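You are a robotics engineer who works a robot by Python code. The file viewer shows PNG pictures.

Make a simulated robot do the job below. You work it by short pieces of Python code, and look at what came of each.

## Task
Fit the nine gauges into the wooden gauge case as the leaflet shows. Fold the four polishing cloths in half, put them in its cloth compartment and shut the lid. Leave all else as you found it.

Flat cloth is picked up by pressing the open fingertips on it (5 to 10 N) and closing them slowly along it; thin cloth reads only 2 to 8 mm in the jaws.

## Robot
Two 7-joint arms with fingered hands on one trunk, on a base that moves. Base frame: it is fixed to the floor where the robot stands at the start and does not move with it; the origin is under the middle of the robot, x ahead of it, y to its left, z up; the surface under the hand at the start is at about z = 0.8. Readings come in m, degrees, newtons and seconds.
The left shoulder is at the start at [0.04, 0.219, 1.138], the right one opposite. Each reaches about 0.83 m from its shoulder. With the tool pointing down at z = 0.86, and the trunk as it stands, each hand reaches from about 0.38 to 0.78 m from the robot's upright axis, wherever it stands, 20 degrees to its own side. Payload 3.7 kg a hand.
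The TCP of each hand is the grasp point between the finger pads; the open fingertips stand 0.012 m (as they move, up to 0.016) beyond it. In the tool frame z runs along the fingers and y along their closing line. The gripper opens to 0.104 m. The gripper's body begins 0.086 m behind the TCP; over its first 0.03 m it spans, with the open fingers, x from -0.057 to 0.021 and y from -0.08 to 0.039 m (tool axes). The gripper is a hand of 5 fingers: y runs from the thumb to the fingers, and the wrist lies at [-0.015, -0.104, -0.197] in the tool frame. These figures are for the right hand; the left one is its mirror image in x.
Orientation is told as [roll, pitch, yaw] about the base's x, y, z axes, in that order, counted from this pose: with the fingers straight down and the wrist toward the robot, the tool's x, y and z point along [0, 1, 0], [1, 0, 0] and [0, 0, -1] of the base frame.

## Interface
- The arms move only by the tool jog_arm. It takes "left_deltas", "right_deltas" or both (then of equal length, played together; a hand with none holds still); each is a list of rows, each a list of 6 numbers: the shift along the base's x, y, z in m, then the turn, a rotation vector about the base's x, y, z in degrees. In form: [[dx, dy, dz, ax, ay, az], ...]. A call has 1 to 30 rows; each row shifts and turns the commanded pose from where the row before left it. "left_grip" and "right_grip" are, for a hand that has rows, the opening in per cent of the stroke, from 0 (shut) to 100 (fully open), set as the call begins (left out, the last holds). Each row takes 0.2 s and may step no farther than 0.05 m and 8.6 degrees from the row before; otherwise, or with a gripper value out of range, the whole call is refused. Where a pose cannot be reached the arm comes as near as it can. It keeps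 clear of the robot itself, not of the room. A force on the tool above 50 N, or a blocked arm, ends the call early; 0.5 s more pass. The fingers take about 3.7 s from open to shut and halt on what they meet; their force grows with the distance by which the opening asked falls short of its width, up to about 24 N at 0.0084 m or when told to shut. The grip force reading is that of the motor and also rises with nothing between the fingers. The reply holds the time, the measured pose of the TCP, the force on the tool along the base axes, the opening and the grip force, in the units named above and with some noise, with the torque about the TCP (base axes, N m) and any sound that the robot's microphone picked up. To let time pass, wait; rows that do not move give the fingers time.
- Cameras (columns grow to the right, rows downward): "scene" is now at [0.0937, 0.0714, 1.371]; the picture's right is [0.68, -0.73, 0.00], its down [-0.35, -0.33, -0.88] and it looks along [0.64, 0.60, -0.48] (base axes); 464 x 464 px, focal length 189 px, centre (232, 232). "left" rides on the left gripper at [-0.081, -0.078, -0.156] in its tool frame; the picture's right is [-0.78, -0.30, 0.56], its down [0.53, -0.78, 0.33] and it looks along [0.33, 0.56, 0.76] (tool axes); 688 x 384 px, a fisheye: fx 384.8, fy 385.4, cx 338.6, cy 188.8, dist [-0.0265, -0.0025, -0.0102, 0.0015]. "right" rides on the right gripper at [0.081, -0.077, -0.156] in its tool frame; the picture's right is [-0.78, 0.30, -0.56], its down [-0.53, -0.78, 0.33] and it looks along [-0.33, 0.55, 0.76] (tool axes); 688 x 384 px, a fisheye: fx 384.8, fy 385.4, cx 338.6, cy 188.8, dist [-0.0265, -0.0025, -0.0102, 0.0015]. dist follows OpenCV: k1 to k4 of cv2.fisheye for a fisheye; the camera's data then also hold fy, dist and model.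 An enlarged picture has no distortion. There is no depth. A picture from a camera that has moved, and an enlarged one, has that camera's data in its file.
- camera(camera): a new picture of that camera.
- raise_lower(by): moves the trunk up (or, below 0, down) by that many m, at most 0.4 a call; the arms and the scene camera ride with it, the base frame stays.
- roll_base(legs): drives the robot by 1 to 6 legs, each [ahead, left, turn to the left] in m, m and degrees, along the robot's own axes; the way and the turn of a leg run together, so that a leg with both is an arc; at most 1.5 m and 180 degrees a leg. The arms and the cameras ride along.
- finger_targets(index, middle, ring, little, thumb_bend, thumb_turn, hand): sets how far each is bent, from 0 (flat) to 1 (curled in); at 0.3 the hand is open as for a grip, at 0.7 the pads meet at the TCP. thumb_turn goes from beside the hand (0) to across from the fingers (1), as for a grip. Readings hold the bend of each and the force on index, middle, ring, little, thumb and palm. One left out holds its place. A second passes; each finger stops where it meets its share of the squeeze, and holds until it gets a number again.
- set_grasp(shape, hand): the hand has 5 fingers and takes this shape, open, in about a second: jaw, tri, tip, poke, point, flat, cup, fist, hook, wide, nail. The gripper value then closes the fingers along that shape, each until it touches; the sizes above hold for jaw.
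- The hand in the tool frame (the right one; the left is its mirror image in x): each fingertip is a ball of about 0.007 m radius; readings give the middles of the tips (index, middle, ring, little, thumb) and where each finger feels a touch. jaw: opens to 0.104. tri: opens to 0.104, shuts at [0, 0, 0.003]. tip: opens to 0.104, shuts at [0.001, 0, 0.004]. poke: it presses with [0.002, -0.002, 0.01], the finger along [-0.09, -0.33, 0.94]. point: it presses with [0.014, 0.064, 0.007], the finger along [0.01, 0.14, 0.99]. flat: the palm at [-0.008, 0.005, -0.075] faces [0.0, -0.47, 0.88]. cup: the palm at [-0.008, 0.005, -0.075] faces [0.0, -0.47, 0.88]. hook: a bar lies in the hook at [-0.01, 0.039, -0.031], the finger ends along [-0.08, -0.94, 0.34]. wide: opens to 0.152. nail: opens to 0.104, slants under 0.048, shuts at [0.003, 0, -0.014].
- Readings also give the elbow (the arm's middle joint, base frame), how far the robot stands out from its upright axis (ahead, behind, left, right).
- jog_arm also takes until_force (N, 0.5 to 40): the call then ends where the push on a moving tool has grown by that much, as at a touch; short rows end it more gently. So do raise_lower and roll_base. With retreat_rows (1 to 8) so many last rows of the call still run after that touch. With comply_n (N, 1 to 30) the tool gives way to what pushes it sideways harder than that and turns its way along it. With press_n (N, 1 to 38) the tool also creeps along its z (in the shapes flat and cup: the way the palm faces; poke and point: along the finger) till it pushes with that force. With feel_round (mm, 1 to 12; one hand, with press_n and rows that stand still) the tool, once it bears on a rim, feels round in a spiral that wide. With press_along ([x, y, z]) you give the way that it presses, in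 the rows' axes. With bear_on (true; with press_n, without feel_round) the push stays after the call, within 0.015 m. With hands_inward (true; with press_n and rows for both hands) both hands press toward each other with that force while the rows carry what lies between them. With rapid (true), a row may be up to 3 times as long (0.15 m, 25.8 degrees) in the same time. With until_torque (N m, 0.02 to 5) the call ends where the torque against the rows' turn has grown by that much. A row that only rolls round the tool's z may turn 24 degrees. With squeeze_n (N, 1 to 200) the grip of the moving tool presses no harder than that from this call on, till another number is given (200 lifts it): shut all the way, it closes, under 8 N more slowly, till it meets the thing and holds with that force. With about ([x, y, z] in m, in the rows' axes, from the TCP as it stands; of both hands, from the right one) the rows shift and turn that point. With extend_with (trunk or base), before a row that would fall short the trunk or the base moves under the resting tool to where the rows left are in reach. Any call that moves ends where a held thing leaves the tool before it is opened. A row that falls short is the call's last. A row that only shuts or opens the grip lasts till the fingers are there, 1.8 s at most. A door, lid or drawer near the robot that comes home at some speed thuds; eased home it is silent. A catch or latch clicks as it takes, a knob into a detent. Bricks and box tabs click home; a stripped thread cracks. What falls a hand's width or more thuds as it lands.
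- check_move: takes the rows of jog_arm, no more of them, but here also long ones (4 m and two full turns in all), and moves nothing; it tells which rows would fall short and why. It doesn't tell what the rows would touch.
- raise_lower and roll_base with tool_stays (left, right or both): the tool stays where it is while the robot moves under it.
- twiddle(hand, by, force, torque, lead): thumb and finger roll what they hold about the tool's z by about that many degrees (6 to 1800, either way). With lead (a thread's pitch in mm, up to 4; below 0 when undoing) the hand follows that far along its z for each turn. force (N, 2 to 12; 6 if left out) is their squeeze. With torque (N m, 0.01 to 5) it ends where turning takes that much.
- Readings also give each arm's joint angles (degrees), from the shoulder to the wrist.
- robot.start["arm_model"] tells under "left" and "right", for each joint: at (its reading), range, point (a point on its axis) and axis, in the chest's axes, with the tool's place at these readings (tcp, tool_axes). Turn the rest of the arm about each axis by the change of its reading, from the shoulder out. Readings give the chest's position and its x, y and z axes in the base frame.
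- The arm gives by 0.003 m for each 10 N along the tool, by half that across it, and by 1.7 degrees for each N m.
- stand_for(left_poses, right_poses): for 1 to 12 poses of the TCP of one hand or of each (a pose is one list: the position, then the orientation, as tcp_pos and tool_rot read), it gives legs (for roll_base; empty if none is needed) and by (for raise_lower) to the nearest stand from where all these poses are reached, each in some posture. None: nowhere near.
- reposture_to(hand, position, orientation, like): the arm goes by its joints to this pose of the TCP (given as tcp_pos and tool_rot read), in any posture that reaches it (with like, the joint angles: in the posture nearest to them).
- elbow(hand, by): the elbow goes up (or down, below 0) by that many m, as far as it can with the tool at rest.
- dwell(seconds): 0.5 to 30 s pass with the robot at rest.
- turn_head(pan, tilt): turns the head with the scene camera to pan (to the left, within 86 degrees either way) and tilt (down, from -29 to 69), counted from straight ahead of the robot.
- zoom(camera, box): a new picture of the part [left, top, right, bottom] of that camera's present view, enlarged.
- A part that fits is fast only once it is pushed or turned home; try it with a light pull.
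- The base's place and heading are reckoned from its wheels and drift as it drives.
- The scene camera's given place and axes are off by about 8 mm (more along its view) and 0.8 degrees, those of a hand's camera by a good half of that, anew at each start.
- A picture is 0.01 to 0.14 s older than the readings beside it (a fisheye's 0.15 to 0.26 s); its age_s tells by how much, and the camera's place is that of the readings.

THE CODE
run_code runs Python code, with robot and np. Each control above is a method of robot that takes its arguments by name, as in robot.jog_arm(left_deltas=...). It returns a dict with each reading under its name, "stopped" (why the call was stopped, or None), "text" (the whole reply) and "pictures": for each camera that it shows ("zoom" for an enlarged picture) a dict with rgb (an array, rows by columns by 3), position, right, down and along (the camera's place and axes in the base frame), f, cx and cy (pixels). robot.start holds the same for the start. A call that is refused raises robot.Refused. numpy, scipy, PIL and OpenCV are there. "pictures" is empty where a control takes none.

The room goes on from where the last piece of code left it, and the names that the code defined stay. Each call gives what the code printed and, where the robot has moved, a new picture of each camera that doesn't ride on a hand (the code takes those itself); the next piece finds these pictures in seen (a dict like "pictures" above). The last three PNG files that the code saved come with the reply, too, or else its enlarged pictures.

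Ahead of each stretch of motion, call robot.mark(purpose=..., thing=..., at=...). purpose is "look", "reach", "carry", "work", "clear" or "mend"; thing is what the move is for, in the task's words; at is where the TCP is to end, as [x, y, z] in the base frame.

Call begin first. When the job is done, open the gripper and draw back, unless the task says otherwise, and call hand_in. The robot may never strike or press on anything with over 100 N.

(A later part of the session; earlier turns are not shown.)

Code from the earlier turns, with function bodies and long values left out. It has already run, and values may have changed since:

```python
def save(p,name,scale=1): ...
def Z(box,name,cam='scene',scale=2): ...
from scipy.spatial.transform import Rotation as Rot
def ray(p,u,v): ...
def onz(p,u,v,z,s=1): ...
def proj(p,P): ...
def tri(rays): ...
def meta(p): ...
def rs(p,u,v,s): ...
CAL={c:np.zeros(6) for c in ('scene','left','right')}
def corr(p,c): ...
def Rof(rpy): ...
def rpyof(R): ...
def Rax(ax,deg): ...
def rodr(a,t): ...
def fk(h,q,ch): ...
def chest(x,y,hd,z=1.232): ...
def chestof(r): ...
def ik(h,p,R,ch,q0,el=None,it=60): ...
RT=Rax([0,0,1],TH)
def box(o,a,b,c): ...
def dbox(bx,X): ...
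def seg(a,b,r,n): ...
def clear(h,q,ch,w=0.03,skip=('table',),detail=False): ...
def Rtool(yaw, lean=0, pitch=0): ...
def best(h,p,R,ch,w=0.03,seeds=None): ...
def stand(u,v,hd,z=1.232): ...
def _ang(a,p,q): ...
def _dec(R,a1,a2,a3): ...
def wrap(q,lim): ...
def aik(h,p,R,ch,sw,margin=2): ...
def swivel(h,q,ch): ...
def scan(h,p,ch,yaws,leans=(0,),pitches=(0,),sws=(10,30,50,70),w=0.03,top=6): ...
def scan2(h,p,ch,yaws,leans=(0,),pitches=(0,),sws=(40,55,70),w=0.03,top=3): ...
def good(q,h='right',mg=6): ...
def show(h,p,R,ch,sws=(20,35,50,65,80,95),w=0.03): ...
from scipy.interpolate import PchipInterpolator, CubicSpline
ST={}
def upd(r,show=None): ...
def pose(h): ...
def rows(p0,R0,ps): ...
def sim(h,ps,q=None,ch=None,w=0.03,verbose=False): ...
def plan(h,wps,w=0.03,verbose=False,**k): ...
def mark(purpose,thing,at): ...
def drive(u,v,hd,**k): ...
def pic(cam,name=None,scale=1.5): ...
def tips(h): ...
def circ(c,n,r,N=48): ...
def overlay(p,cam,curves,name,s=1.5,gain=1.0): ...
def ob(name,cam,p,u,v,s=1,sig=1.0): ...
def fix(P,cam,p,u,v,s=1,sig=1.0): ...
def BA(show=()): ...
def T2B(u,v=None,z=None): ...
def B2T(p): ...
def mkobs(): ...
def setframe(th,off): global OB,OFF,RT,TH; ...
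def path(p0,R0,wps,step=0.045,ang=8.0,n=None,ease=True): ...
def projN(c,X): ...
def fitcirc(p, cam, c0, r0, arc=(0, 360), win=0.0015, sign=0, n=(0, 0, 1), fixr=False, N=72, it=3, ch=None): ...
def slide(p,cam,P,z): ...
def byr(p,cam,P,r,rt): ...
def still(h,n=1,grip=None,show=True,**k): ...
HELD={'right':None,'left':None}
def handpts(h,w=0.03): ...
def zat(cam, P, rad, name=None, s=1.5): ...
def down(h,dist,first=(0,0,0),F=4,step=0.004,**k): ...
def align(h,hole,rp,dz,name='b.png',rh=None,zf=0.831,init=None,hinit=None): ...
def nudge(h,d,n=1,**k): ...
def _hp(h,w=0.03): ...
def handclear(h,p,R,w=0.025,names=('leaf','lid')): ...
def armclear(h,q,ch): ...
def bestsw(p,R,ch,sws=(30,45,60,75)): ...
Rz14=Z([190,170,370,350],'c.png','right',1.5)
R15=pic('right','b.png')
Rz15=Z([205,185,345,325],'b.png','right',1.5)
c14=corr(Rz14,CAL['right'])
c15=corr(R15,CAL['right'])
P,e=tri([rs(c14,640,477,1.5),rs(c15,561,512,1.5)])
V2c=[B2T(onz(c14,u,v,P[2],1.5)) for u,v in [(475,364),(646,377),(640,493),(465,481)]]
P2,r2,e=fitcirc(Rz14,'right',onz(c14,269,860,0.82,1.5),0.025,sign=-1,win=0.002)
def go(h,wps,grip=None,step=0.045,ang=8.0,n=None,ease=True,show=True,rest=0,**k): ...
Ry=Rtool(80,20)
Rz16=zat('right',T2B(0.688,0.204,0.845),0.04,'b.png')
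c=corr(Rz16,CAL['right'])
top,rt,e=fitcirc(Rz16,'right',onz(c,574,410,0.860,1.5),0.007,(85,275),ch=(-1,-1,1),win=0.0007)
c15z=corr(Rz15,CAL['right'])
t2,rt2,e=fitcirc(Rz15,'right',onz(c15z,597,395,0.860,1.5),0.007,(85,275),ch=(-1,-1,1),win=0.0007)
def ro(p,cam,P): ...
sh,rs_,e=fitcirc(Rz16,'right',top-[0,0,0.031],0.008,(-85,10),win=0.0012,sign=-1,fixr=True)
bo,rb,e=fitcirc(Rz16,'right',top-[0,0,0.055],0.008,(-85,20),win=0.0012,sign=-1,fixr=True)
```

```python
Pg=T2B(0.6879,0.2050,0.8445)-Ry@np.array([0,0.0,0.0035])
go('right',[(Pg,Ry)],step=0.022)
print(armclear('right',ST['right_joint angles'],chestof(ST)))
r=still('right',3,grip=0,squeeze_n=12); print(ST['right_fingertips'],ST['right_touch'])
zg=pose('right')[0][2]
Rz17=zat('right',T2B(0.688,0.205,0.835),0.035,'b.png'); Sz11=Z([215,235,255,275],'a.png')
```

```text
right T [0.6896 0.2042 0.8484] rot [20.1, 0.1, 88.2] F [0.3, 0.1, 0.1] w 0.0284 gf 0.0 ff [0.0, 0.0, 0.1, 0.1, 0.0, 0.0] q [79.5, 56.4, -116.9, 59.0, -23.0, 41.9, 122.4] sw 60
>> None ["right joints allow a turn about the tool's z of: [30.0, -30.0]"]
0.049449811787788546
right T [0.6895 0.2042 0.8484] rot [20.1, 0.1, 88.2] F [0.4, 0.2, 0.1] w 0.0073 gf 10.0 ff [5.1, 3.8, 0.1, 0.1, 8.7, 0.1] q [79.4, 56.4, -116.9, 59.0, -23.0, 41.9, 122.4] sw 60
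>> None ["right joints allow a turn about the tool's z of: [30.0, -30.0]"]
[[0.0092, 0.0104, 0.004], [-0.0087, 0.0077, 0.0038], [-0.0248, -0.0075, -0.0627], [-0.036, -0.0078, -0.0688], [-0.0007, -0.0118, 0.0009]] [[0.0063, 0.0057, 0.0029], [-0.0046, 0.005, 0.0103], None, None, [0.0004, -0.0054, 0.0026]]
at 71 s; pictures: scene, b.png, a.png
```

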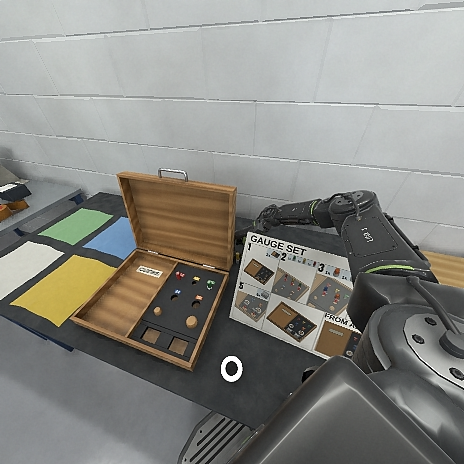

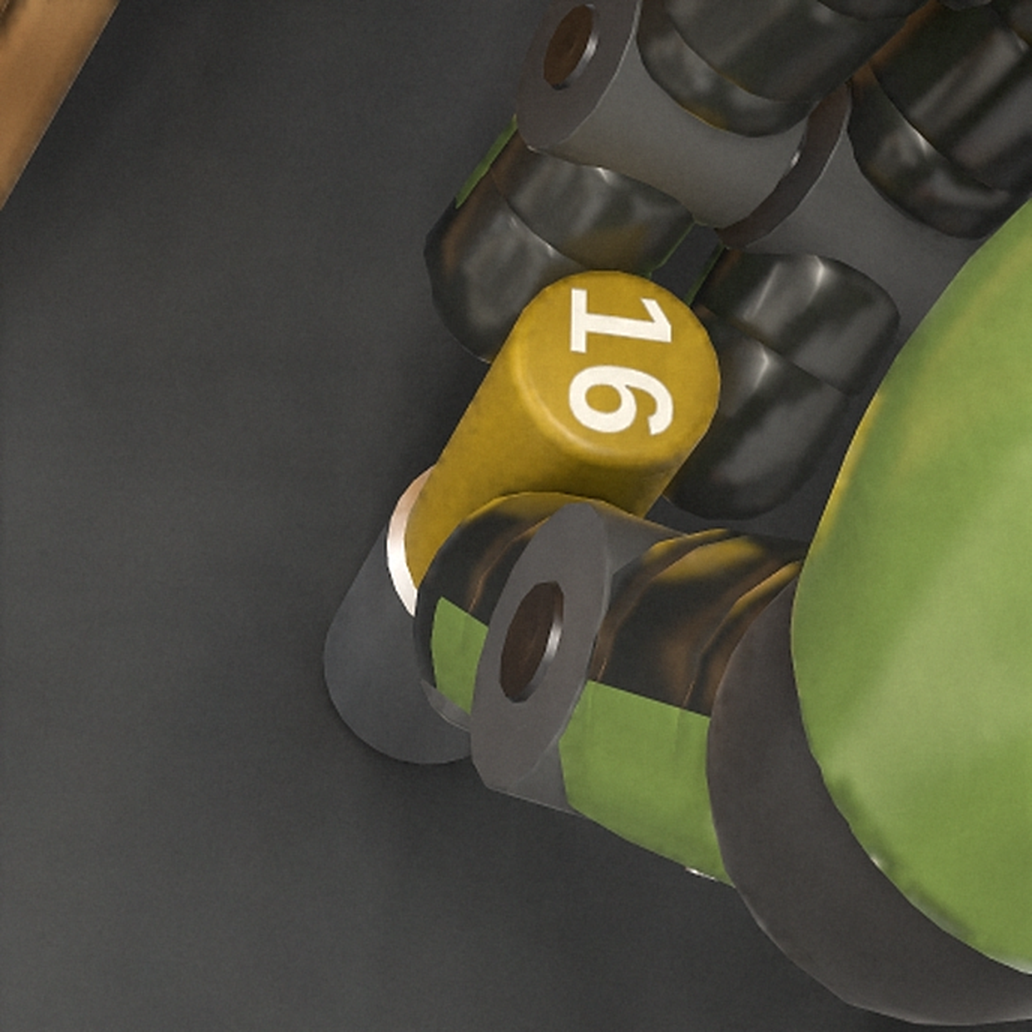

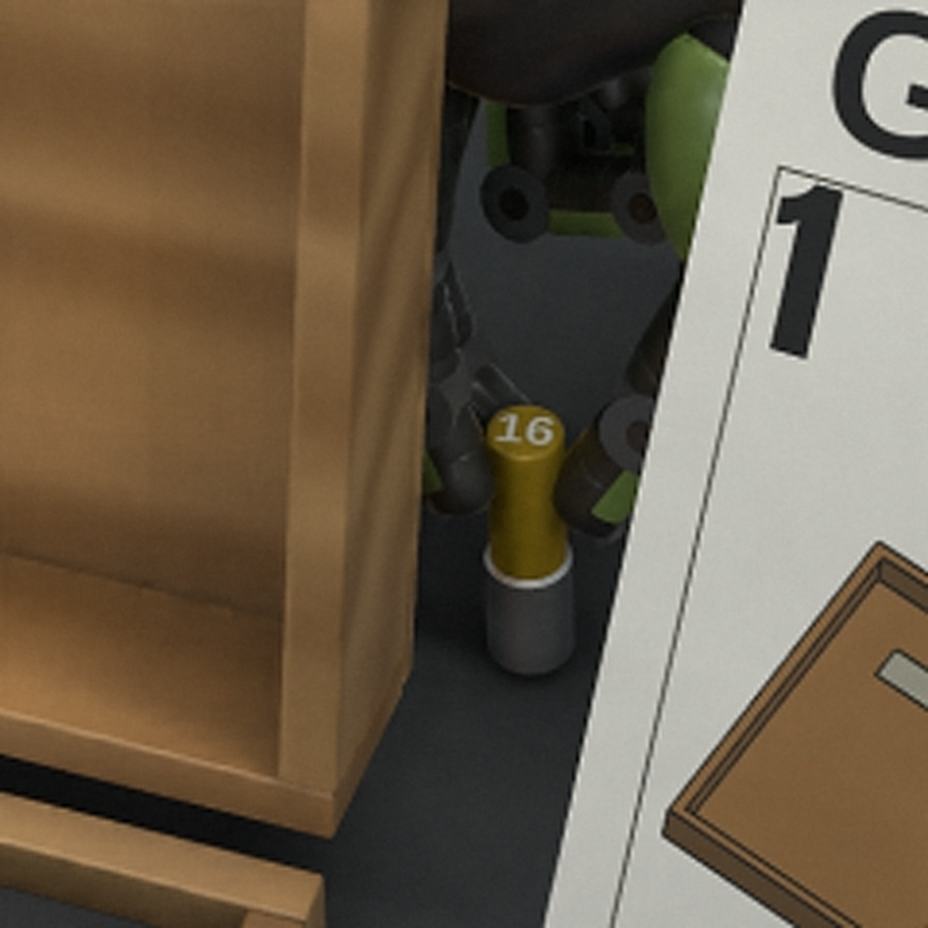

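```python
ch=chestof(ST); HELD['right']=(Ry.T@np.array([0,0,-0.03]),0.016)
H16=T2B(0.5218,0.3268,0.831)
for y in (-20,0,20,40):
    print('yaw',y); show('right',H16+[0,0,0.03],Rtool(y,20),ch,(55,70),w=0.012)
p0,R0_=pose('right')
out=[(p0+[0,0,0.04]+RT@[0.004,-0.003,0],Ry),(T2B(0.71,0.165,0.97),Ry),(T2B(0.72,0.10,1.10),Rtool(80,15)),(T2B(0.69,0.08,1.18),Rtool(80,10))]
ps=path(p0,R0_,out); qa=sim('right',ps,w=0.012,verbose=True)
res=[]
for P_ in [(0.50,0.2,1.15),(0.52,0.25,1.10),(0.52,0.2,1.2),(0.50,0.28,1.05),(0.52,0.3,1.0)]:
  for y in (0,20,40):
    for sw in (60,75,90):
      for qb in aik('right',T2B(P_),Rtool(y,20),ch,sw):
        if qb[0]<50: continue
        Q=[qa+(qb-qa)*s for s in np.linspace(0,1,15)]
        c=min(clear('right',q,ch,0.012)[0] for q in Q); X=np.array([fk('right',q,ch)[0] for q in Q])
        res.append((round(c,3),P_,y,sw,qb.round().astype(int).tolist(),round(np.linalg.norm(np.diff(X,axis=0),axis=1).sum(),2)))
res.sort(key=lambda x:-x[0])
for x in res[:25]: print(x)
```

```text
yaw -20
   sw 55 0.05 lid/hand [[94, 17, -134, 97, -124, 77, -6]]
   sw 70 0.05 lid/hand [[85, 23, -120, 97, -132, 87, -14], [85, 23, -120, 97, 48, -87, 166]]
yaw 0
   sw 55 0.045 lid/hand [[95, 24, -136, 104, -139, 69, -17], [95, 24, -136, 104, 41, -69, 163]]
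   sw 70 0.045 lid/hand [[85, 31, -121, 104, -145, 76, -27], [85, 31, -121, 104, 35, -76, 153]]
yaw 20
   sw 55 0.028 lid/hand [[96, 32, -137, 107, -152, 55, -31], [96, 32, -137, 107, 28, -55, 149]]
   sw 70 0.028 lid/hand [[85, 40, -121, 107, -153, 61, -44], [85, 40, -121, 107, 27, -61, 136]]
yaw 40
   sw 55 0.016 lid/hand [[96, 39, -137, 104, -159, 37, -47], [96, 39, -137, 104, 21, -37, 133]]
   sw 70 0.016 lid/hand [[84, 46, -119, 104, -154, 42, -65], [84, 46, -119, 104, 26, -42, 115]]
0 [0.6914 0.2031 0.8707] [  84.   58. -119.   62.  -25.   42.  126.] 61 0.03 lid/hand 0.0
1 [0.6974 0.1956 0.9101] [  91.   61. -121.   66.  -29.   45.  130.] 63 0.03 lid/hand 0.0
2 [0.7057 0.1778 0.9457] [  97.   65. -123.   68.  -32.   49.  133.] 66 0.037 lid/hand 0.0
3 [0.7113 0.1594 0.9815] [ 104.   68. -124.   70.  -36.   53.  136.] 70 0.045 lid/hand 0.0
4 [0.7152 0.1401 1.0171] [ 111.   72. -125.   73.  -41.   57.  140.] 74 0.055 lid/hand 0.0
5 [0.7183 0.1206 1.0527] [ 118.   76. -125.   75.  -46.   62.  144.] 80 0.067 lid/hand 0.0
6 [0.7199 0.1037 1.0896] [ 124.   78. -124.   76.  -51.   68.  147.] 86 0.079 lid/hand 0.0
7 [0.715  0.0915 1.1279] [ 131.   80. -122.   79.  -56.   73.  151.] 92 0.088 lid/hand 0.0
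8 [0.6986 0.0829 1.1641] [ 137.   82. -120.   84.  -61.   78.  157.] 99 0.103 lid/hand 0.0
9 [0.69 0.08 1.18] [ 139.   83. -119.   86.  -63.   80.  160.] 102 0.112 lid/hand 0.0
sim worst (np.float64(0.03), 'lid/hand', 1) err 0.0 end q [ 139.   83. -119.   86.  -63.   80.  160.] sw 102 rows 10
(np.float64(0.06), (0.52, 0.2, 1.2), 20, 75, [159, 61, -133, 131, 85, -72, 103], np.float64(0.65))
(np.float64(0.06), (0.52, 0.2, 1.2), 40, 90, [145, 72, -118, 127, 90, -69, 74], np.float64(0.63))
(np.float64(0.059), (0.52, 0.2, 1.2), 20, 90, [131, 68, -101, 131, 81, -86, 101], np.float64(0.67))
(np.float64(0.057), (0.52, 0.2, 1.2), 0, 60, [160, 48, -136, 131, 88, -78, 127], np.float64(0.69))
(np.float64(0.056), (0.52, 0.2, 1.2), 0, 75, [143, 56, -115, 131, 83, -92, 126], np.float64(0.7))
(np.float64(0.054), (0.5, 0.2, 1.15), 0, 60, [151, 48, -134, 138, 80, -79, 139], np.float64(0.7))
(np.float64(0.054), (0.52, 0.2, 1.2), 0, 90, [119, 59, -88, 131, 77, -106, 124], np.float64(0.72))
(np.float64(0.053), (0.5, 0.2, 1.15), 0, 75, [133, 56, -113, 138, 76, -93, 136], np.float64(0.7))
(np.float64(0.052), (0.5, 0.2, 1.15), 20, 90, [118, 68, -95, 138, 72, -87, 108], np.float64(0.66))
(np.float64(0.051), (0.5, 0.2, 1.15), 0, 90, [109, 58, -86, 138, 71, -107, 131], np.float64(0.72))
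(np.float64(0.05), (0.5, 0.2, 1.15), 20, 75, [148, 63, -130, 138, 75, -73, 112], np.float64(0.64))
(np.float64(0.048), (0.5, 0.2, 1.15), 40, 90, [131, 75, -111, 134, 80, -68, 82], np.float64(0.61))
(np.float64(0.043), (0.52, 0.25, 1.1), 0, 90, [98, 52, -88, 130, 58, -103, 130], np.float64(0.69))
(np.float64(0.043), (0.52, 0.2, 1.2), 20, 75, [159, 61, -133, 131, -95, 72, -77], np.float64(0.29))
(np.float64(0.042), (0.52, 0.2, 1.2), 40, 90, [145, 72, -118, 127, -90, 69, -106], np.float64(0.3))
(np.float64(0.04), (0.52, 0.25, 1.1), 0, 60, [135, 43, -131, 130, 69, -77, 143], np.float64(0.67))
(np.float64(0.04), (0.52, 0.25, 1.1), 0, 75, [119, 50, -112, 130, 64, -90, 137], np.float64(0.67))
(np.float64(0.04), (0.52, 0.2, 1.2), 0, 60, [160, 48, -136, 131, -92, 78, -53], np.float64(0.28))
(np.float64(0.035), (0.52, 0.25, 1.1), 20, 90, [101, 62, -91, 131, 59, -84, 109], np.float64(0.63))
(np.float64(0.034), (0.52, 0.25, 1.1), 40, 90, [104, 69, -95, 127, 67, -66, 83], np.float64(0.6))
(np.float64(0.033), (0.52, 0.25, 1.1), 20, 60, [143, 50, -141, 131, 65, -59, 123], np.float64(0.6))
(np.float64(0.033), (0.52, 0.25, 1.1), 20, 75, [126, 58, -120, 131, 63, -72, 116], np.float64(0.61))
(np.float64(0.033), (0.52, 0.25, 1.1), 40, 75, [134, 64, -130, 127, 70, -53, 89], np.float64(0.57))
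(np.float64(0.031), (0.5, 0.28, 1.05), 0, 90, [90, 45, -90, 127, 50, -103, 136], np.float64(0.7))
(np.float64(0.03), (0.52, 0.2, 1.2), 20, 90, [131, 68, -101, 131, -99, 86, -79], np.float64(0.27))
at 71 s; pictures: none, as the robot has not moved
```

```python
out=[(p0+[0,0,0.04]+RT@[0.004,-0.003,0],Ry),(T2B(0.71,0.165,0.97),Ry),(T2B(0.73,0.09,1.10),Ry),(T2B(0.72,0.05,1.22),Ry)]
rw=plan('right',out,w=0.012)
mark('carry','yellow plug gauge 16',H16+[0,0,0.025])
go('right',out)
qa=np.array(ST['right_joint angles']); ch=chestof(ST)
res=[]
for P_ in [(0.52,0.2,1.2),(0.54,0.15,1.2),(0.52,0.2,1.15),(0.50,0.22,1.2),(0.54,0.2,1.23),(0.52,0.25,1.2)]:
  for y in (-20,0,20):
    for sw in (60,75,90):
      for qb in aik('right',T2B(P_),Rtool(y,20),ch,sw):
        if qb[0]<50 or qb[5]<0 or qb[2]<-138: continue
        Q=[qa+(qb-qa)*s for s in np.linspace(0,1,15)]
        c=min(clear('right',q,ch,0.012)[0] for q in Q); X=np.array([fk('right',q,ch)[0] for q in Q])
        res.append((round(c,3),P_,y,sw,qb.round().astype(int).tolist(),round(np.linalg.norm(np.diff(X,axis=0),axis=1).sum(),2),round(X[:,2].min(),3)))
res.sort(key=lambda x:-x[0])
for x in res[:12]: print(x)
Rz18=zat('right',pose('right')[0]-[0,0,0.015],0.035,'b.png'); Sz12=zat('scene',pose('right')[0]-[0,0,0.015],0.04,'a.png',2)
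```

```text
sim worst (np.float64(0.029), 'lid/hand', 1) err 0.0 end q [ 137.   76. -118.   63.  -51.   92.  152.] sw 101 rows 11
every row is in reach
right T [0.7205 0.0497 1.22  ] rot [19.7, -0.1, 88.1] F [-0.1, 0.1, -0.8] w 0.005 gf 11.6 ff [8.4, 3.4, 0.0, 0.0, 9.1, 0.0] q [134.7, 76.0, -113.8, 63.0, -52.5, 92.6, 151.9] sw 103
>> None ["right joints allow a turn about the tool's z of: [10.0, -40.0]"]
(np.float64(0.075), (0.54, 0.2, 1.23), 20, 75, [163, 60, -136, 124, -89, 71, -85], np.float64(0.32), np.float64(1.217))
(np.float64(0.058), (0.54, 0.2, 1.23), -20, 60, [153, 43, -127, 121, -87, 95, -41], np.float64(0.28), np.float64(1.219))
(np.float64(0.058), (0.54, 0.2, 1.23), 0, 75, [149, 56, -119, 125, -94, 91, -61], np.float64(0.29), np.float64(1.215))
(np.float64(0.058), (0.54, 0.2, 1.23), 20, 90, [139, 67, -106, 124, -95, 85, -85], np.float64(0.3), np.float64(1.211))
(np.float64(0.055), (0.52, 0.2, 1.2), 0, 60, [160, 48, -136, 130, -92, 78, -53], np.float64(0.33), np.float64(1.2))
(np.float64(0.055), (0.5, 0.22, 1.2), 0, 60, [153, 45, -128, 129, -92, 82, -49], np.float64(0.35), np.float64(1.2))
(np.float64(0.053), (0.52, 0.2, 1.2), 20, 75, [158, 61, -133, 131, -95, 72, -77], np.float64(0.34), np.float64(1.2))
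(np.float64(0.052), (0.5, 0.22, 1.2), 20, 75, [148, 58, -121, 130, -96, 76, -72], np.float64(0.36), np.float64(1.2))
(np.float64(0.051), (0.54, 0.15, 1.2), 20, 90, [166, 75, -136, 133, -95, 80, -87], np.float64(0.28), np.float64(1.2))
(np.float64(0.05), (0.52, 0.25, 1.2), 0, 60, [148, 43, -127, 122, -94, 80, -51], np.float64(0.35), np.float64(1.2))
(np.float64(0.049), (0.54, 0.15, 1.2), 0, 75, [165, 62, -137, 135, -95, 86, -61], np.float64(0.27), np.float64(1.2))
(np.float64(0.046), (0.54, 0.2, 1.23), -20, 75, [137, 49, -107, 121, -94, 108, -41], np.float64(0.27), np.float64(1.215))
at 74 s; pictures: scene, b.png, a.png
```

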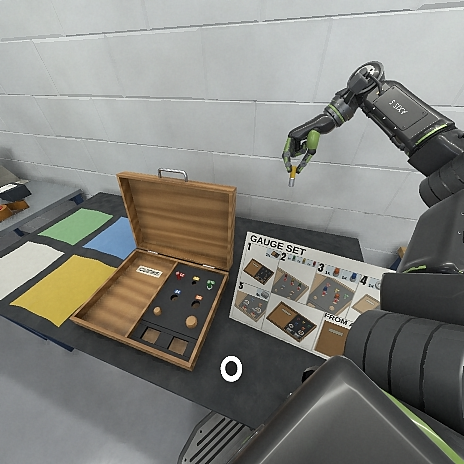

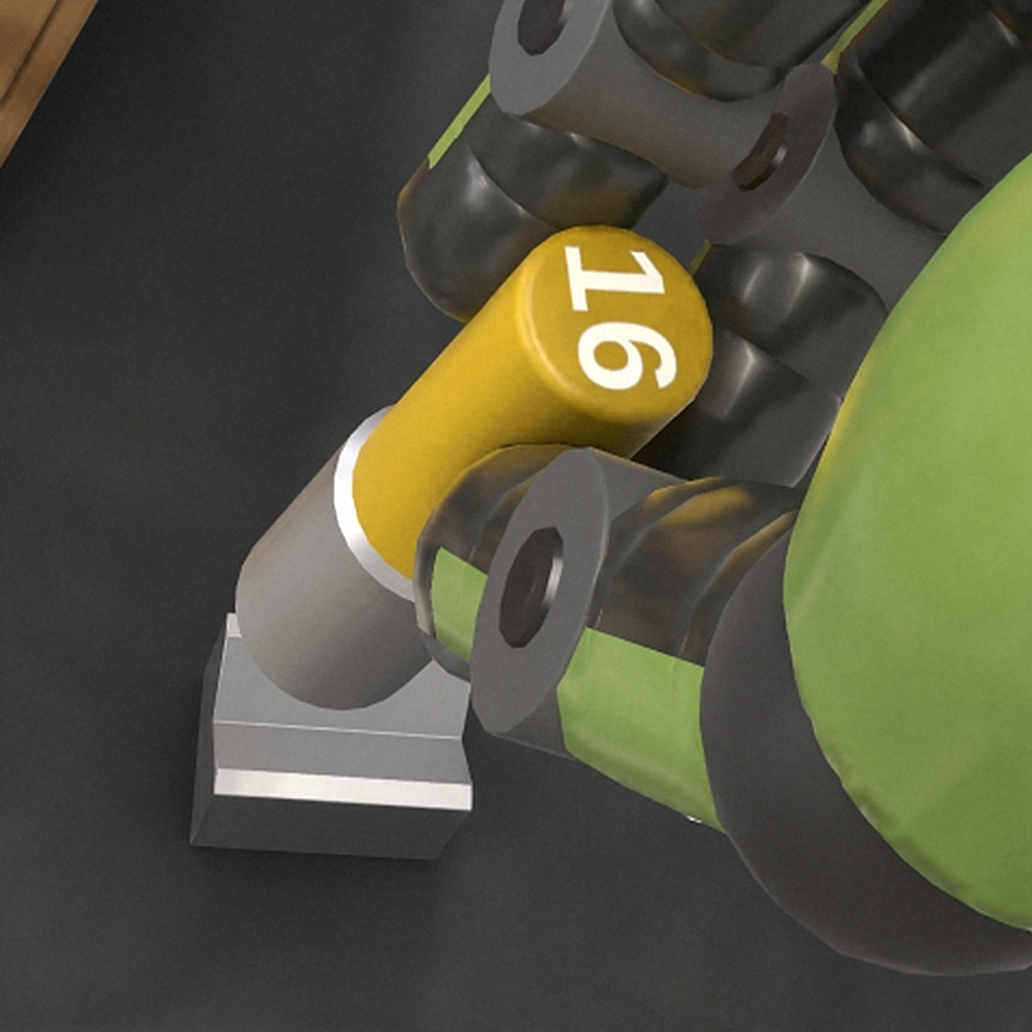

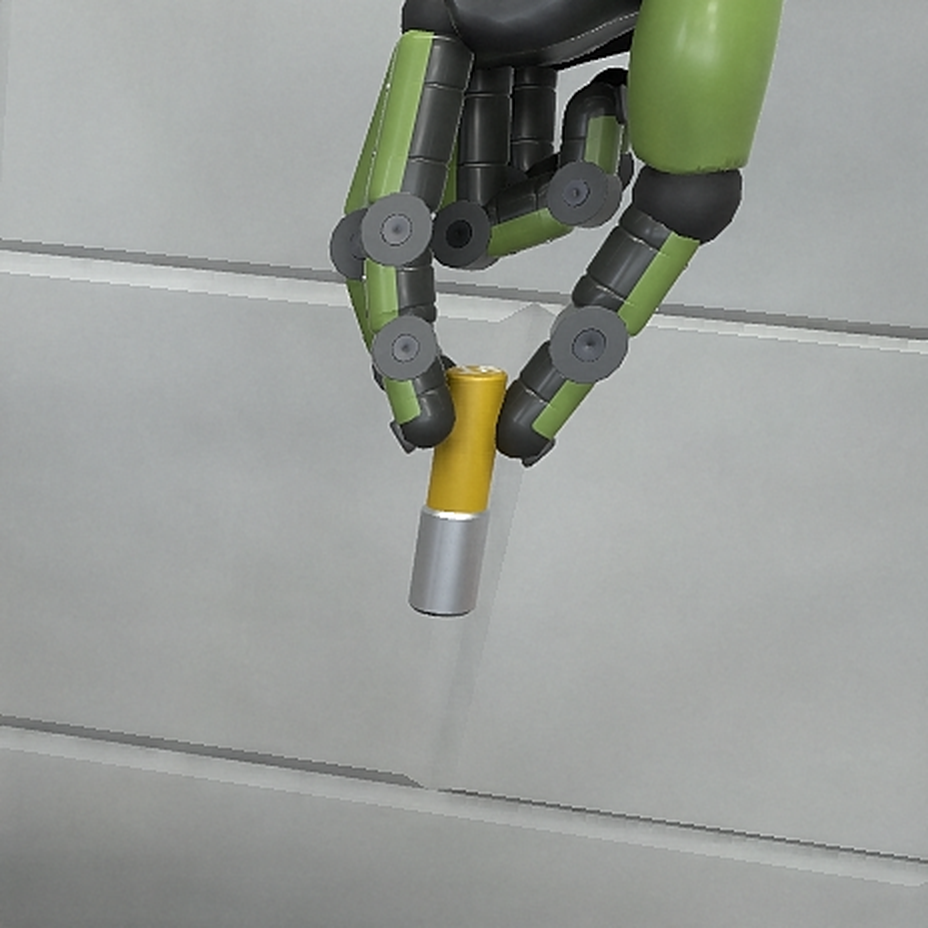

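```python
def axis2(v1,v2):
    ns=[]
    for p,cam,a,b,s in (v1,v2):
        c=corr(p,CAL[cam]); n=np.cross(rs(c,*a,s)[1],rs(c,*b,s)[1]); ns.append(n/np.linalg.norm(n))
    d=np.cross(*ns); ang=np.degrees(np.arcsin(np.linalg.norm(d))); d/=np.linalg.norm(d); d*=np.sign(d[2]); return d,ang
d,ang=axis2((Rz18,'right',(615,322),(340,604),1.5),(Sz12,'scene',(478,372),(441,609),2))
p,R=pose('right'); print('axis table',RT.T@d,ang,'tool',R.T@d, 'lean',np.degrees(np.arctan2((R.T@d)[0],-(R.T@d)[2])),ST['right_fingertips'],ST['right_touch'])
Pb=T2B(0.54,0.19,1.22); Rb=Rtool(5,15)
qb=[q for q in aik('right',Pb,Rb,ch,78) if q[0]>50 and q[5]>0][0]; print(qb,min(clear('right',qa+(qb-qa)*s,ch,0.012)[0] for s in np.linspace(0,1,21)))
r=upd(robot.reposture_to(hand='right',position=[float(x) for x in Pb],orientation=[float(x) for x in rpyof(Rb)],like=[float(x) for x in qb]),'r')
Rz18=zat('right',pose('right')[0]-[0,0,0.015],0.035,'b.png'); Sz12=zat('scene',pose('right')[0]-[0,0,0.015],0.04,'a.png',2)
print(ST['right_fingertips'],ST['right_touch'])
```

```text
axis table [0.1625 0.0511 0.9854] 59.08429082155579 tool [ 0.19    0.0806 -0.9785] lean 10.990520444466606 [[0.01, 0.0096, 0.004], [-0.0086, 0.0058, 0.0026], [-0.025, -0.0038, -0.0654], [-0.0374, -0.0049, -0.0699], [-0.0013, -0.0095, 0.0013]] [[0.0072, 0.0066, 0.0042], [-0.0051, 0.0034, 0.0075], None, None, [0.0006, -0.0047, 0.003]]
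[ 145.6282   57.8039 -115.7985  124.8635  -94.1308   92.542   -68.7944] 0.04935679274628994
Traceback (most recent call last):
  File "code62", line 11, in <module>
    r=upd(robot.reposture_to(hand='right',position=[float(x) for x in Pb],orientation=[float(x) for x in rpyof(Rb)],like=[float(x) for x in qb]),'r')
          ~~~~~~~~~~~~~~~~~~^^^^^^^^^^^^^^^^^^^^^^^^^^^^^^^^^^^^^^^^^^^^^^^^^^^^^^^^^^^^^^^^^^^^^^^^^^^^^^^^^^^^^^^^^^^^^^^^^^^^^^^^^^^^^^^^^^^^
Refused: it found no way there; nothing moved
at 74 s; pictures: scene
```

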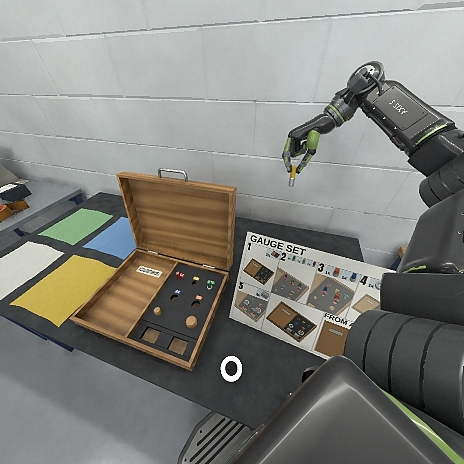

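```python
cands=[]
for P_ in [(0.56,0.125,1.2),(0.58,0.12,1.22),(0.62,0.08,1.22),(0.66,0.05,1.22),(0.70,0.0,1.22),(0.72,0.05,1.22)]:
  for y,l in ((10,10),(-20,10),(-40,10)):
    for sw in (80,90):
      for qb in aik('right',T2B(P_),Rtool(y,l),ch,sw,margin=5):
        if qb[0]<50 or qb[5]<0: continue
        c=min(clear('right',qa+(qb-qa)*s,ch,0.012)[0] for s in np.linspace(0,1,15))
        if c>0.045: cands.append((P_,y,l,sw,qb,c))
for P_,y,l,sw,qb,c in cands:
    try:
        r=robot.reposture_to(hand='right',position=[float(x) for x in T2B(P_)],orientation=[float(x) for x in rpyof(Rtool(y,l))],like=[float(x) for x in qb])
        print('ok',P_,y,l,sw,qb.round(),c); upd(r,'r'); break
    except robot.Refused as e: print(P_,y,l,sw,round(c,3),e)
Rz18=zat('right',pose('right')[0]-[0,0,0.015],0.035,'b.png'); Sz12=zat('scene',pose('right')[0]-[0,0,0.015],0.04,'a.png',2)
print(ST['right_fingertips'],ST['right_touch'])
```

```text
(0.56, 0.125, 1.2) 10 10 90 0.051 it found no way there; nothing moved
(0.58, 0.12, 1.22) 10 10 90 0.062 it found no way there; nothing moved
(0.72, 0.05, 1.22) -20 10 90 0.127 it found no way there; nothing moved
(0.72, 0.05, 1.22) -40 10 80 0.13 it found no way there; nothing moved
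[[0.01, 0.0096, 0.004], [-0.0086, 0.0058, 0.0026], [-0.025, -0.0038, -0.0654], [-0.0374, -0.0049, -0.0699], [-0.0013, -0.0095, 0.0013]] [[0.0072, 0.0066, 0.0042], [-0.0051, 0.0034, 0.0075], None, None, [0.0006, -0.0047, 0.003]]
at 74 s; pictures: scene, b.png, a.png
```

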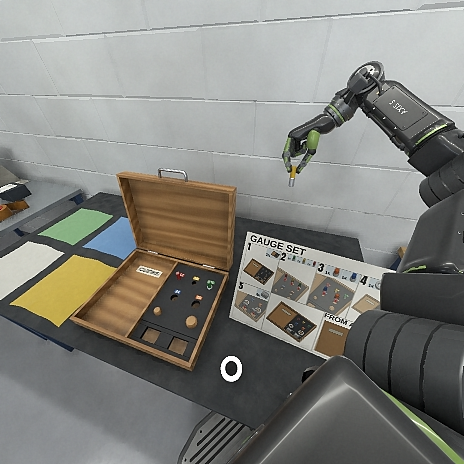

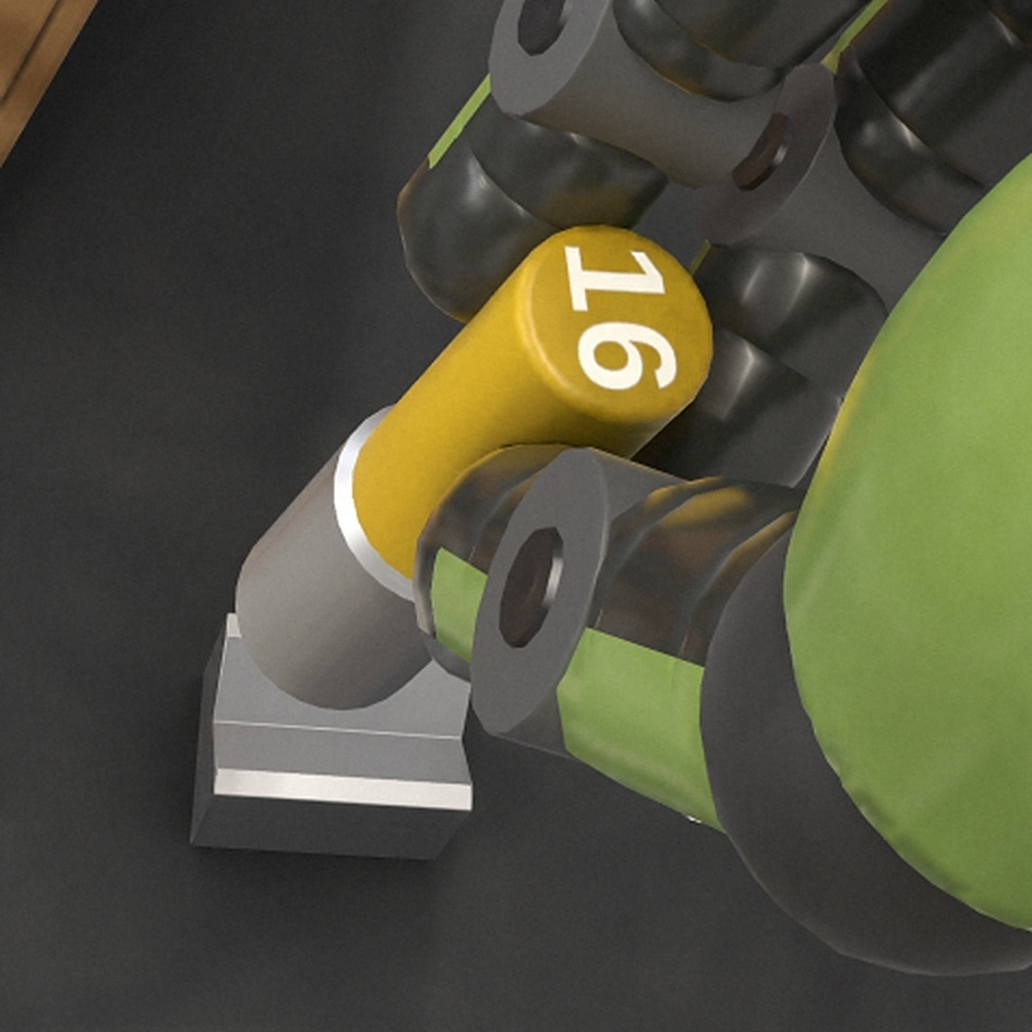

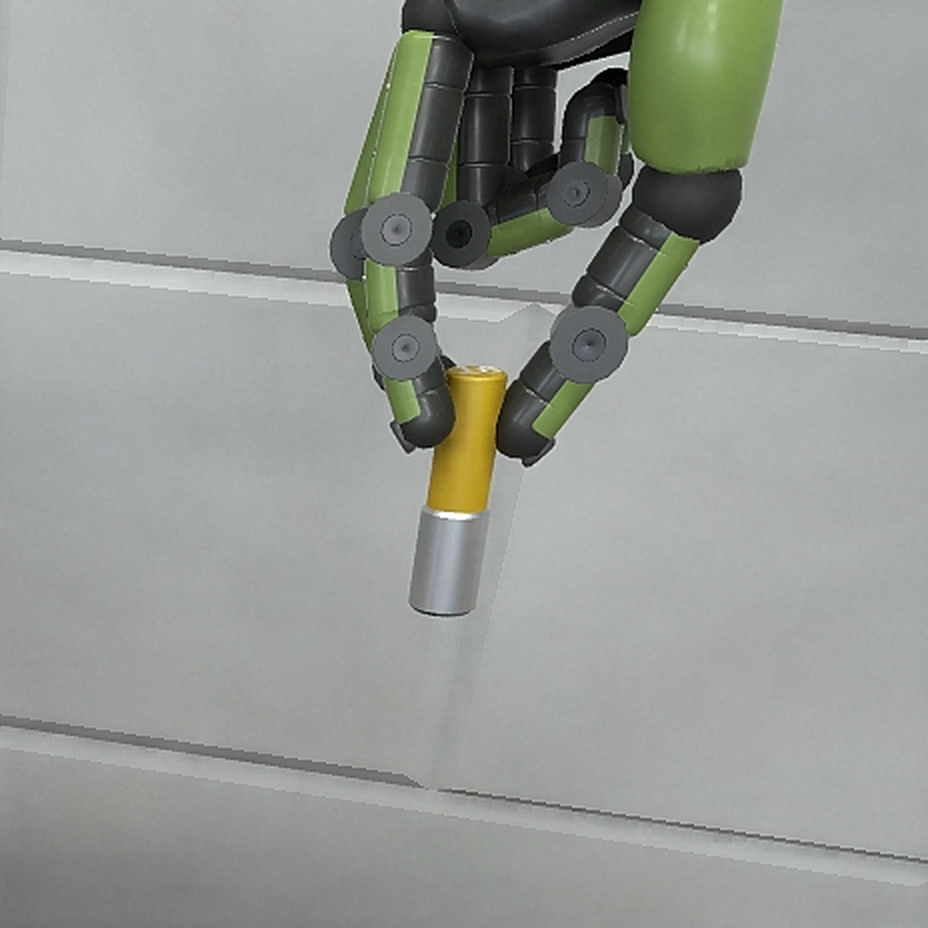

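```python
ax_t=np.array([0.19,0.0806,-0.9785]); ax_t/=np.linalg.norm(ax_t)
def Rupright(yaw,ax_t):
    R=Rtool(yaw); a=R@ax_t; v=np.cross(a,[0,0,1]); return Rot.from_rotvec(v/np.linalg.norm(v)*np.arcsin(np.linalg.norm(v))).as_matrix()@R if np.linalg.norm(v)>1e-9 else R
def jpath(h,Qs,ch,step=0.04,ang=7.0):
    Qs=np.array(Qs); s=np.r_[0,np.cumsum(np.abs(np.diff(Qs,axis=0)).max(1))]; f=PchipInterpolator(s,Qs); ss=np.linspace(0,s[-1],300)
    F=[fk(h,f(t),ch)[:2] for t in ss]; X=np.array([a[0] for a in F]); Q=Rot.from_matrix(np.array([a[1] for a in F]))
    c=np.r_[0,np.cumsum(np.maximum(np.linalg.norm(np.diff(X,axis=0),axis=1)/step,np.degrees((Q[1:]*Q[:-1].inv()).magnitude())/ang))]
    N=int(np.ceil(c[-1]))+1; wv=np.ones(N);wv[0]=.55;wv[-1]=.45; tt=np.interp(np.cumsum(wv)/wv.sum()*c[-1],c,ss)
    return [fk(h,f(t),ch)[:2] for t in tt],[f(t) for t in tt]
def sols(P_,R,sw): return [q.round().astype(int).tolist() for q in aik('right',T2B(P_),R,ch,sw)]
print(qa)
for P_ in [(0.56,0.14,1.16),(0.48,0.24,1.08),(0.48,0.28,1.0),(0.5,0.31,0.95)]:
    for y,pi in ((100,0),(100,25),(80,25),(60,25),(40,0),(20,0)):
        print(P_,y,pi,sols(P_,Rtool(y,0,pi),60),sols(P_,Rtool(y,0,pi),80))
```

```text
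[ 134.7   76.  -113.8   63.   -52.5   92.6  151.9]
(0.56, 0.14, 1.16) 100 0 [[-1, 126, 1, 113, -33, 46, 140], [-1, 126, 1, 113, 147, -46, -40]] [[-6, 110, 17, 113, -53, 57, 156], [-6, 110, 17, 113, 127, -57, -24]]
(0.56, 0.14, 1.16) 100 25 [[-23, 131, 28, 104, -50, 69, 160], [-23, 131, 28, 104, 130, -69, -20]] [[-40, 119, 56, 104, -64, 83, 169], [-40, 119, 56, 104, 116, -83, -11], [140, 61, -124, 104, -64, 83, 169], [140, 61, -124, 104, 116, -83, -11]]
(0.56, 0.14, 1.16) 80 25 [[-21, 130, 27, 106, 125, -68, 2]] [[-39, 118, 54, 106, 112, -83, 10], [141, 62, -126, 106, 112, -83, 10]]
(0.56, 0.14, 1.16) 60 25 [[-20, 130, 26, 107, -59, 69, -157], [-20, 130, 26, 107, 121, -69, 23]] [[-38, 118, 53, 107, -72, 84, -149], [-38, 118, 53, 107, 108, -84, 31], [142, 62, -127, 107, -72, 84, -149], [142, 62, -127, 107, 108, -84, 31]]
(0.56, 0.14, 1.16) 40 0 [[0, 127, 12, 130, -89, 55, -113], [0, 127, 12, 130, 91, -55, 67]] [[-14, 111, 34, 130, -96, 73, -114], [-14, 111, 34, 130, 84, -73, 66]]
(0.56, 0.14, 1.16) 20 0 [[-10, 128, 25, 130, -93, 71, -89], [-10, 128, 25, 130, 87, -71, 91]] [[-32, 114, 53, 130, -99, 90, -91], [-32, 114, 53, 130, 81, -90, 89], [148, 66, -127, 130, -99, 90, -91], [148, 66, -127, 130, 81, -90, 89]]
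(0.48, 0.24, 1.08) 100 0 [[-36, 128, 33, 121, 111, -30, 1]] [[-60, 116, 64, 121, 97, -48, 8], [120, 64, -116, 121, 97, -48, 8]]
(0.48, 0.24, 1.08) 100 25 [[-49, 140, 50, 107, 116, -60, 4], [131, 40, -130, 107, 116, -60, 4]] [[112, 47, -104, 107, 102, -76, 10]]
(0.48, 0.24, 1.08) 80 25 [[-49, 140, 49, 108, -69, 61, -153], [-49, 140, 49, 108, 111, -61, 27], [131, 40, -131, 108, -69, 61, -153], [131, 40, -131, 108, 111, -61, 27]] [[112, 48, -104, 108, -82, 77, -149], [112, 48, -104, 108, 98, -77, 31]]
(0.48, 0.24, 1.08) 60 25 [[-48, 139, 49, 110, -73, 64, -131], [-48, 139, 49, 110, 107, -64, 49], [132, 41, -131, 110, -73, 64, -131], [132, 41, -131, 110, 107, -64, 49]] [[112, 48, -104, 110, -85, 80, -128], [112, 48, -104, 110, 95, -80, 52]]
(0.48, 0.24, 1.08) 40 0 [[-45, 136, 49, 131, -110, 67, -80], [-45, 136, 49, 131, 70, -67, 100], [135, 44, -131, 131, -110, 67, -80], [135, 44, -131, 131, 70, -67, 100]] [[112, 52, -104, 131, -115, 85, -87], [112, 52, -104, 131, 65, -85, 93]]
(0.48, 0.24, 1.08) 20 0 [[-50, 142, 55, 128, -104, 82, -62], [-50, 142, 55, 128, 76, -82, 118], [130, 38, -125, 128, -104, 82, -62], [130, 38, -125, 128, 76, -82, 118]] [[109, 44, -100, 128, -112, 99, -67], [109, 44, -100, 128, 68, -99, 113]]
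(0.48, 0.28, 1.0) 100 0 [[-58, 132, 42, 115, -89, 25, -165], [-58, 132, 42, 115, 91, -25, 15], [122, 48, -138, 115, -89, 25, -165], [122, 48, -138, 115, 91, -25, 15]] [[100, 57, -108, 115, -97, 42, -167], [100, 57, -108, 115, 83, -42, 13]]
(0.48, 0.28, 1.0) 100 25 [[116, 35, -127, 100, 107, -54, 7]] [[99, 41, -104, 100, -87, 70, -170], [99, 41, -104, 100, 93, -70, 10]]
(0.48, 0.28, 1.0) 80 25 [[-64, 145, 52, 102, -78, 55, -149], [-64, 145, 52, 102, 102, -55, 31], [116, 35, -128, 102, -78, 55, -149], [116, 35, -128, 102, 102, -55, 31]] [[99, 42, -104, 102, -91, 71, -148], [99, 42, -104, 102, 89, -71, 32]]
(0.48, 0.28, 1.0) 60 25 [[-63, 145, 52, 103, -83, 58, -126], [-63, 145, 52, 103, 97, -58, 54], [117, 35, -128, 103, -83, 58, -126], [117, 35, -128, 103, 97, -58, 54]] [[99, 42, -104, 103, -95, 74, -126], [99, 42, -104, 103, 85, -74, 54]]
(0.48, 0.28, 1.0) 40 0 [[-62, 143, 50, 124, -124, 67, -71], [-62, 143, 50, 124, 56, -67, 109], [118, 37, -130, 124, -124, 67, -71], [118, 37, -130, 124, 56, -67, 109]] [[98, 45, -106, 124, -129, 81, -82], [98, 45, -106, 124, 51, -81, 98]]
(0.48, 0.28, 1.0) 20 0 [[115, 31, -126, 120, -116, 79, -55], [115, 31, -126, 120, 64, -79, 125]] [[97, 38, -104, 120, -124, 95, -64], [97, 38, -104, 120, 56, -95, 116]]
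(0.5, 0.31, 0.95) 100 0 [[110, 45, -134, 105, -90, 22, -170], [110, 45, -134, 105, 90, -22, 10]] [[90, 52, -105, 105, 81, -38, 8]]
(0.5, 0.31, 0.95) 100 25 [[107, 30, -126, 89, 106, -52, 3]] [[92, 36, -103, 89, 91, -66, 5]]
(0.5, 0.31, 0.95) 80 25 [[107, 31, -127, 91, -80, 52, -153], [107, 31, -127, 91, 100, -52, 27]] [[92, 37, -104, 91, -94, 67, -153], [92, 37, -104, 91, 86, -67, 27]]
(0.5, 0.31, 0.95) 60 25 [[107, 31, -127, 93, -85, 55, -130], [107, 31, -127, 93, 95, -55, 50]] [[92, 37, -104, 93, -98, 70, -130], [92, 37, -104, 93, 82, -70, 50]]
(0.5, 0.31, 0.95) 40 0 [[108, 34, -130, 114, -130, 63, -72], [108, 34, -130, 114, 50, -63, 108]] [[90, 41, -107, 114, -135, 76, -84], [90, 41, -107, 114, 45, -76, 96]]
(0.5, 0.31, 0.95) 20 0 [[107, 28, -127, 110, -121, 75, -56], [107, 28, -127, 110, 59, -75, 124]] [[90, 35, -106, 110, -130, 89, -66], [90, 35, -106, 110, 50, -89, 114]]
at 74 s; pictures: none, as the robot has not moved
```

```python
def solq(P,R,sw,ch=None,h='right',flip=False):
    ch=ch or chestof(ST); qs=[q for q in aik(h,P,R,ch,sw) if q[0]>40 and (q[5]>0)!=flip]; return qs[0] if qs else None
HELD['right']=(-ax_t*0.03,0.016)
for y in (-80,-60,-40,-20): print(y); show('right',H16+[0,0,0.03],Rupright(y,ax_t),ch,(55,70),w=0.012)
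Rp=Rupright(-40,ax_t)
q3=solq(H16+[0,0,0.075],Rp,62); q2=solq(T2B(0.505,0.28,1.07),Rtool(-55,10,-10),65); print(q2,q3)
best_=[]
for P_ in [(0.58,0.12,1.2),(0.6,0.1,1.2),(0.56,0.15,1.19)]:
  for y in (170,200,230):
    for pi in (-15,-30,-45):
      for sw in (75,90):
        q1=solq(T2B(P_),Rtool(y,10,pi),sw)
        if q1 is None or q1[2]<-135 or q1[5]>105: continue
        ps,Q=jpath('right',[qa,q1,q2,q3],ch)
        best_.append((len(ps),round(min(clear('right',q,ch,0.012)[0] for q in Q),3),P_,y,pi,sw,q1.round().astype(int).tolist()))
best_.sort()
for x in best_[:20]: print(x)
```

```text
-80
   sw 55 0.045 lid/hand [[84, -2, -129, 43, -78, 101, -2]]
   sw 70 0.045 lid/hand [[79, 1, -115, 43, -92, 106, -1]]
-60
   sw 55 0.056 lid/hand [[88, 2, -130, 61, -88, 94, -6]]
   sw 70 0.056 lid/hand [[82, 6, -116, 61, -101, 102, -6]]
-40
   sw 55 0.055 lid/hand [[91, 7, -131, 77, -101, 88, -11], [91, 7, -131, 77, 79, -88, 169]]
   sw 70 0.055 lid/hand [[84, 12, -117, 77, -113, 98, -14], [84, 12, -117, 77, 67, -98, 166]]
-20
   sw 55 0.052 lid/hand [[93, 12, -132, 89, -115, 82, -17], [93, 12, -132, 89, 65, -82, 163]]
   sw 70 0.052 lid/hand [[85, 18, -119, 89, -125, 92, -23], [85, 18, -119, 89, 55, -92, 157]]
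None [  93.2822   11.3025 -122.956    81.3799 -103.4411   95.9518  -12.5265]
at 74 s; pictures: none, as the robot has not moved
```

```python
for sw in (45,55,65,75): print(sw,sols((0.505,0.28,1.07),Rtool(-55,10,-10),sw),sols((0.505,0.28,1.07),Rtool(-55,10,-25),sw))
q2=solq(T2B(0.505,0.28,1.07),Rtool(-55,10,-15),52); print(q2,q3)
best_=[]
for P_ in [(0.58,0.12,1.2),(0.6,0.1,1.2),(0.56,0.15,1.19)]:
  for y in (170,200,230):
    for pi in (-15,-30,-45):
      for sw in (60,75,90):
        q1=solq(T2B(P_),Rtool(y,10,pi),sw)
        if q1 is None or q1[2]<-138 or q1[5]>108: continue
        ps,Q=jpath('right',[qa,q1,q2,q3],ch)
        best_.append((len(ps),round(min(clear('right',q,ch,0.012)[0] for q in Q),3),P_,y,pi,sw,q1.round().astype(int).tolist()))
best_.sort()
for x in best_[:20]: print(x)
```

```text
45 [[120, 8, -131, 88, -72, 105, -7]] []
55 [[114, 12, -122, 88, -78, 112, -5]] []
65 [] []
75 [] []
None [  93.2822   11.3025 -122.956    81.3799 -103.4411   95.9518  -12.5265]
at 74 s; pictures: none, as the robot has not moved
```

```python
q2=solq(T2B(0.505,0.28,1.07),Rtool(-55,10,10),62); print(q2,q3)
best_=[]
for P_ in [(0.58,0.12,1.2),(0.6,0.1,1.2),(0.56,0.15,1.19),(0.62,0.12,1.22)]:
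  for y in (160,180,200,230):
    for pi in (10,20,35):
      for sw in (60,75,90):
        q1=solq(T2B(P_),Rtool(y,10,pi),sw)
        if q1 is None or q1[2]<-138 or q1[5]>108: continue
        ps,Q=jpath('right',[qa,q1,q2,q3],ch)
        best_.append((len(ps),round(min(clear('right',q,ch,0.012)[0] for q in Q),3),P_,y,pi,sw,q1.round().astype(int).tolist()))
best_.sort()
for x in best_[:20]: print(x)
```

```text
[ 117.8161   25.9913 -118.0923   99.7967  -80.1448   97.997    -5.5884] [  93.2822   11.3025 -122.956    81.3799 -103.4411   95.9518  -12.5265]
(39, np.float64(0.062), (0.56, 0.15, 1.19), 160, 10, 75, [133, 51, -124, 83, -37, 100, 103])
(39, np.float64(0.062), (0.56, 0.15, 1.19), 160, 10, 90, [118, 55, -100, 83, -46, 107, 111])
(39, np.float64(0.062), (0.56, 0.15, 1.19), 160, 20, 75, [133, 50, -121, 87, -45, 100, 107])
(39, np.float64(0.062), (0.56, 0.15, 1.19), 180, 20, 60, [143, 42, -138, 88, -38, 98, 83])
(39, np.float64(0.062), (0.56, 0.15, 1.19), 180, 20, 75, [131, 48, -119, 88, -47, 105, 91])
(39, np.float64(0.062), (0.56, 0.15, 1.19), 200, 10, 60, [137, 40, -135, 82, -36, 108, 63])
(39, np.float64(0.062), (0.56, 0.15, 1.19), 200, 20, 60, [142, 41, -136, 91, -42, 101, 67])
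(39, np.float64(0.062), (0.56, 0.15, 1.19), 230, 20, 60, [144, 41, -134, 97, -49, 104, 42])
(39, np.float64(0.062), (0.58, 0.12, 1.2), 160, 10, 75, [138, 54, -129, 82, -37, 103, 99])
(39, np.float64(0.062), (0.58, 0.12, 1.2), 160, 20, 75, [138, 53, -127, 87, -45, 103, 103])
(39, np.float64(0.062), (0.58, 0.12, 1.2), 180, 20, 75, [137, 51, -124, 88, -47, 108, 87])
(39, np.float64(0.062), (0.6, 0.1, 1.2), 160, 10, 75, [139, 55, -132, 79, -38, 106, 95])
(39, np.float64(0.062), (0.6, 0.1, 1.2), 160, 20, 75, [141, 54, -131, 85, -45, 104, 99])
(40, np.float64(0.034), (0.62, 0.12, 1.22), 160, 35, 75, [137, 49, -123, 84, -58, 108, 102])
(40, np.float64(0.036), (0.62, 0.12, 1.22), 180, 35, 75, [139, 50, -123, 89, -60, 108, 84])
(40, np.float64(0.038), (0.62, 0.12, 1.22), 200, 35, 75, [143, 52, -125, 95, -62, 107, 66])
(40, np.float64(0.04), (0.62, 0.12, 1.22), 230, 35, 75, [150, 55, -131, 101, -65, 104, 37])
(40, np.float64(0.043), (0.6, 0.1, 1.2), 160, 35, 75, [141, 53, -126, 94, -57, 105, 106])
(40, np.float64(0.043), (0.6, 0.1, 1.2), 180, 35, 75, [143, 54, -127, 99, -59, 105, 88])
(40, np.float64(0.049), (0.6, 0.1, 1.2), 200, 35, 75, [147, 55, -129, 104, -61, 104, 70])
at 74 s; pictures: none, as the robot has not moved
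```

```python
q1=solq(T2B(0.58,0.12,1.2),Rtool(160,10,18),78)
ps,Q=jpath('right',[qa,q1,q2,q3],ch,ang=8.2); p0,R0_=pose('right'); rw=rows(p0,R0_,ps)
sim('right',ps,w=0.012); print(max(np.linalg.norm(r_[3:]) for r_ in rw),max(np.linalg.norm(r_[:3]) for r_ in rw),len(rw))
half=rows(p0,R0_,ps[1::2]+([ps[-1]] if len(ps)%2 else []))
t=robot.check_move(right_deltas=half)['text']; print(t)
def run(h,rw,**k):
    while rw:
        n=30 if len(rw)<=30 or len(rw)>38 else len(rw)-8
        r=upd(robot.jog_arm(**{h+'_deltas':rw[:n]},**k),h[0]); rw=rw[n:]
        if r.get('stopped'): break
    return r
if t.startswith('every'):
    run('right',rw+[[0.]*6])
    Rz18=zat('right',pose('right')[0]-[0,0,0.03],0.05,'b.png'); Sz12=zat('scene',pose('right')[0]-[0,0,0.03],0.04,'a.png',2)
    print(ST['right_fingertips'],ST['right_touch'])
```

```text
sim worst (np.float64(0.062), 'lid/hand', 33) err 0.0 end q [  91.   13. -119.   81. -106.   99.  -13.] sw 66 rows 34
8.139579036634805 0.03969691946711939 34
every row is in reach
right fingertips at the last pose, as now bent (base frame): [[0.486, 0.4, 0.905], [0.472, 0.386, 0.902], [0.444, 0.37, 0.964], [0.436, 0.36, 0.967], [0.463, 0.402, 0.903]]
right T [0.5177 0.2559 1.1028] rot [9.2, 14.8, -60.9] F [0.1, 0.2, -0.8] w 0.0063 gf 12.1 ff [10.2, 4.7, 0.0, 0.0, 9.6, 0.1] q [119.5, 33.6, -113.9, 99.9, -74.4, 102.4, 4.2] sw 68
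>> None ["right joints allow a turn about the tool's z of: [180.0, -160.0]"]
right T [0.5212 0.3265 0.9059] rot [11.0, -4.9, -32.4] F [0.1, 0.1, -0.9] w 0.0063 gf 12.0 ff [9.9, 4.5, 0.0, 0.1, 9.7, 0.0] q [94.3, 11.3, -124.7, 82.2, -102.3, 94.7, -11.8] sw 60
>> None ["right joints allow a turn about the tool's z of: [200.0, -140.0]"]
[[0.0082, 0.0112, 0.0043], [-0.0088, 0.0068, 0.0023], [-0.025, -0.0038, -0.0654], [-0.0374, -0.0049, -0.0699], [-0.0006, -0.0109, 0.0017]] [[0.0063, 0.0069, 0.0031], [-0.0045, 0.0033, 0.0078], None, None, [0.001, -0.0064, 0.0028]]
at 82 s; pictures: scene, b.png, a.png
```

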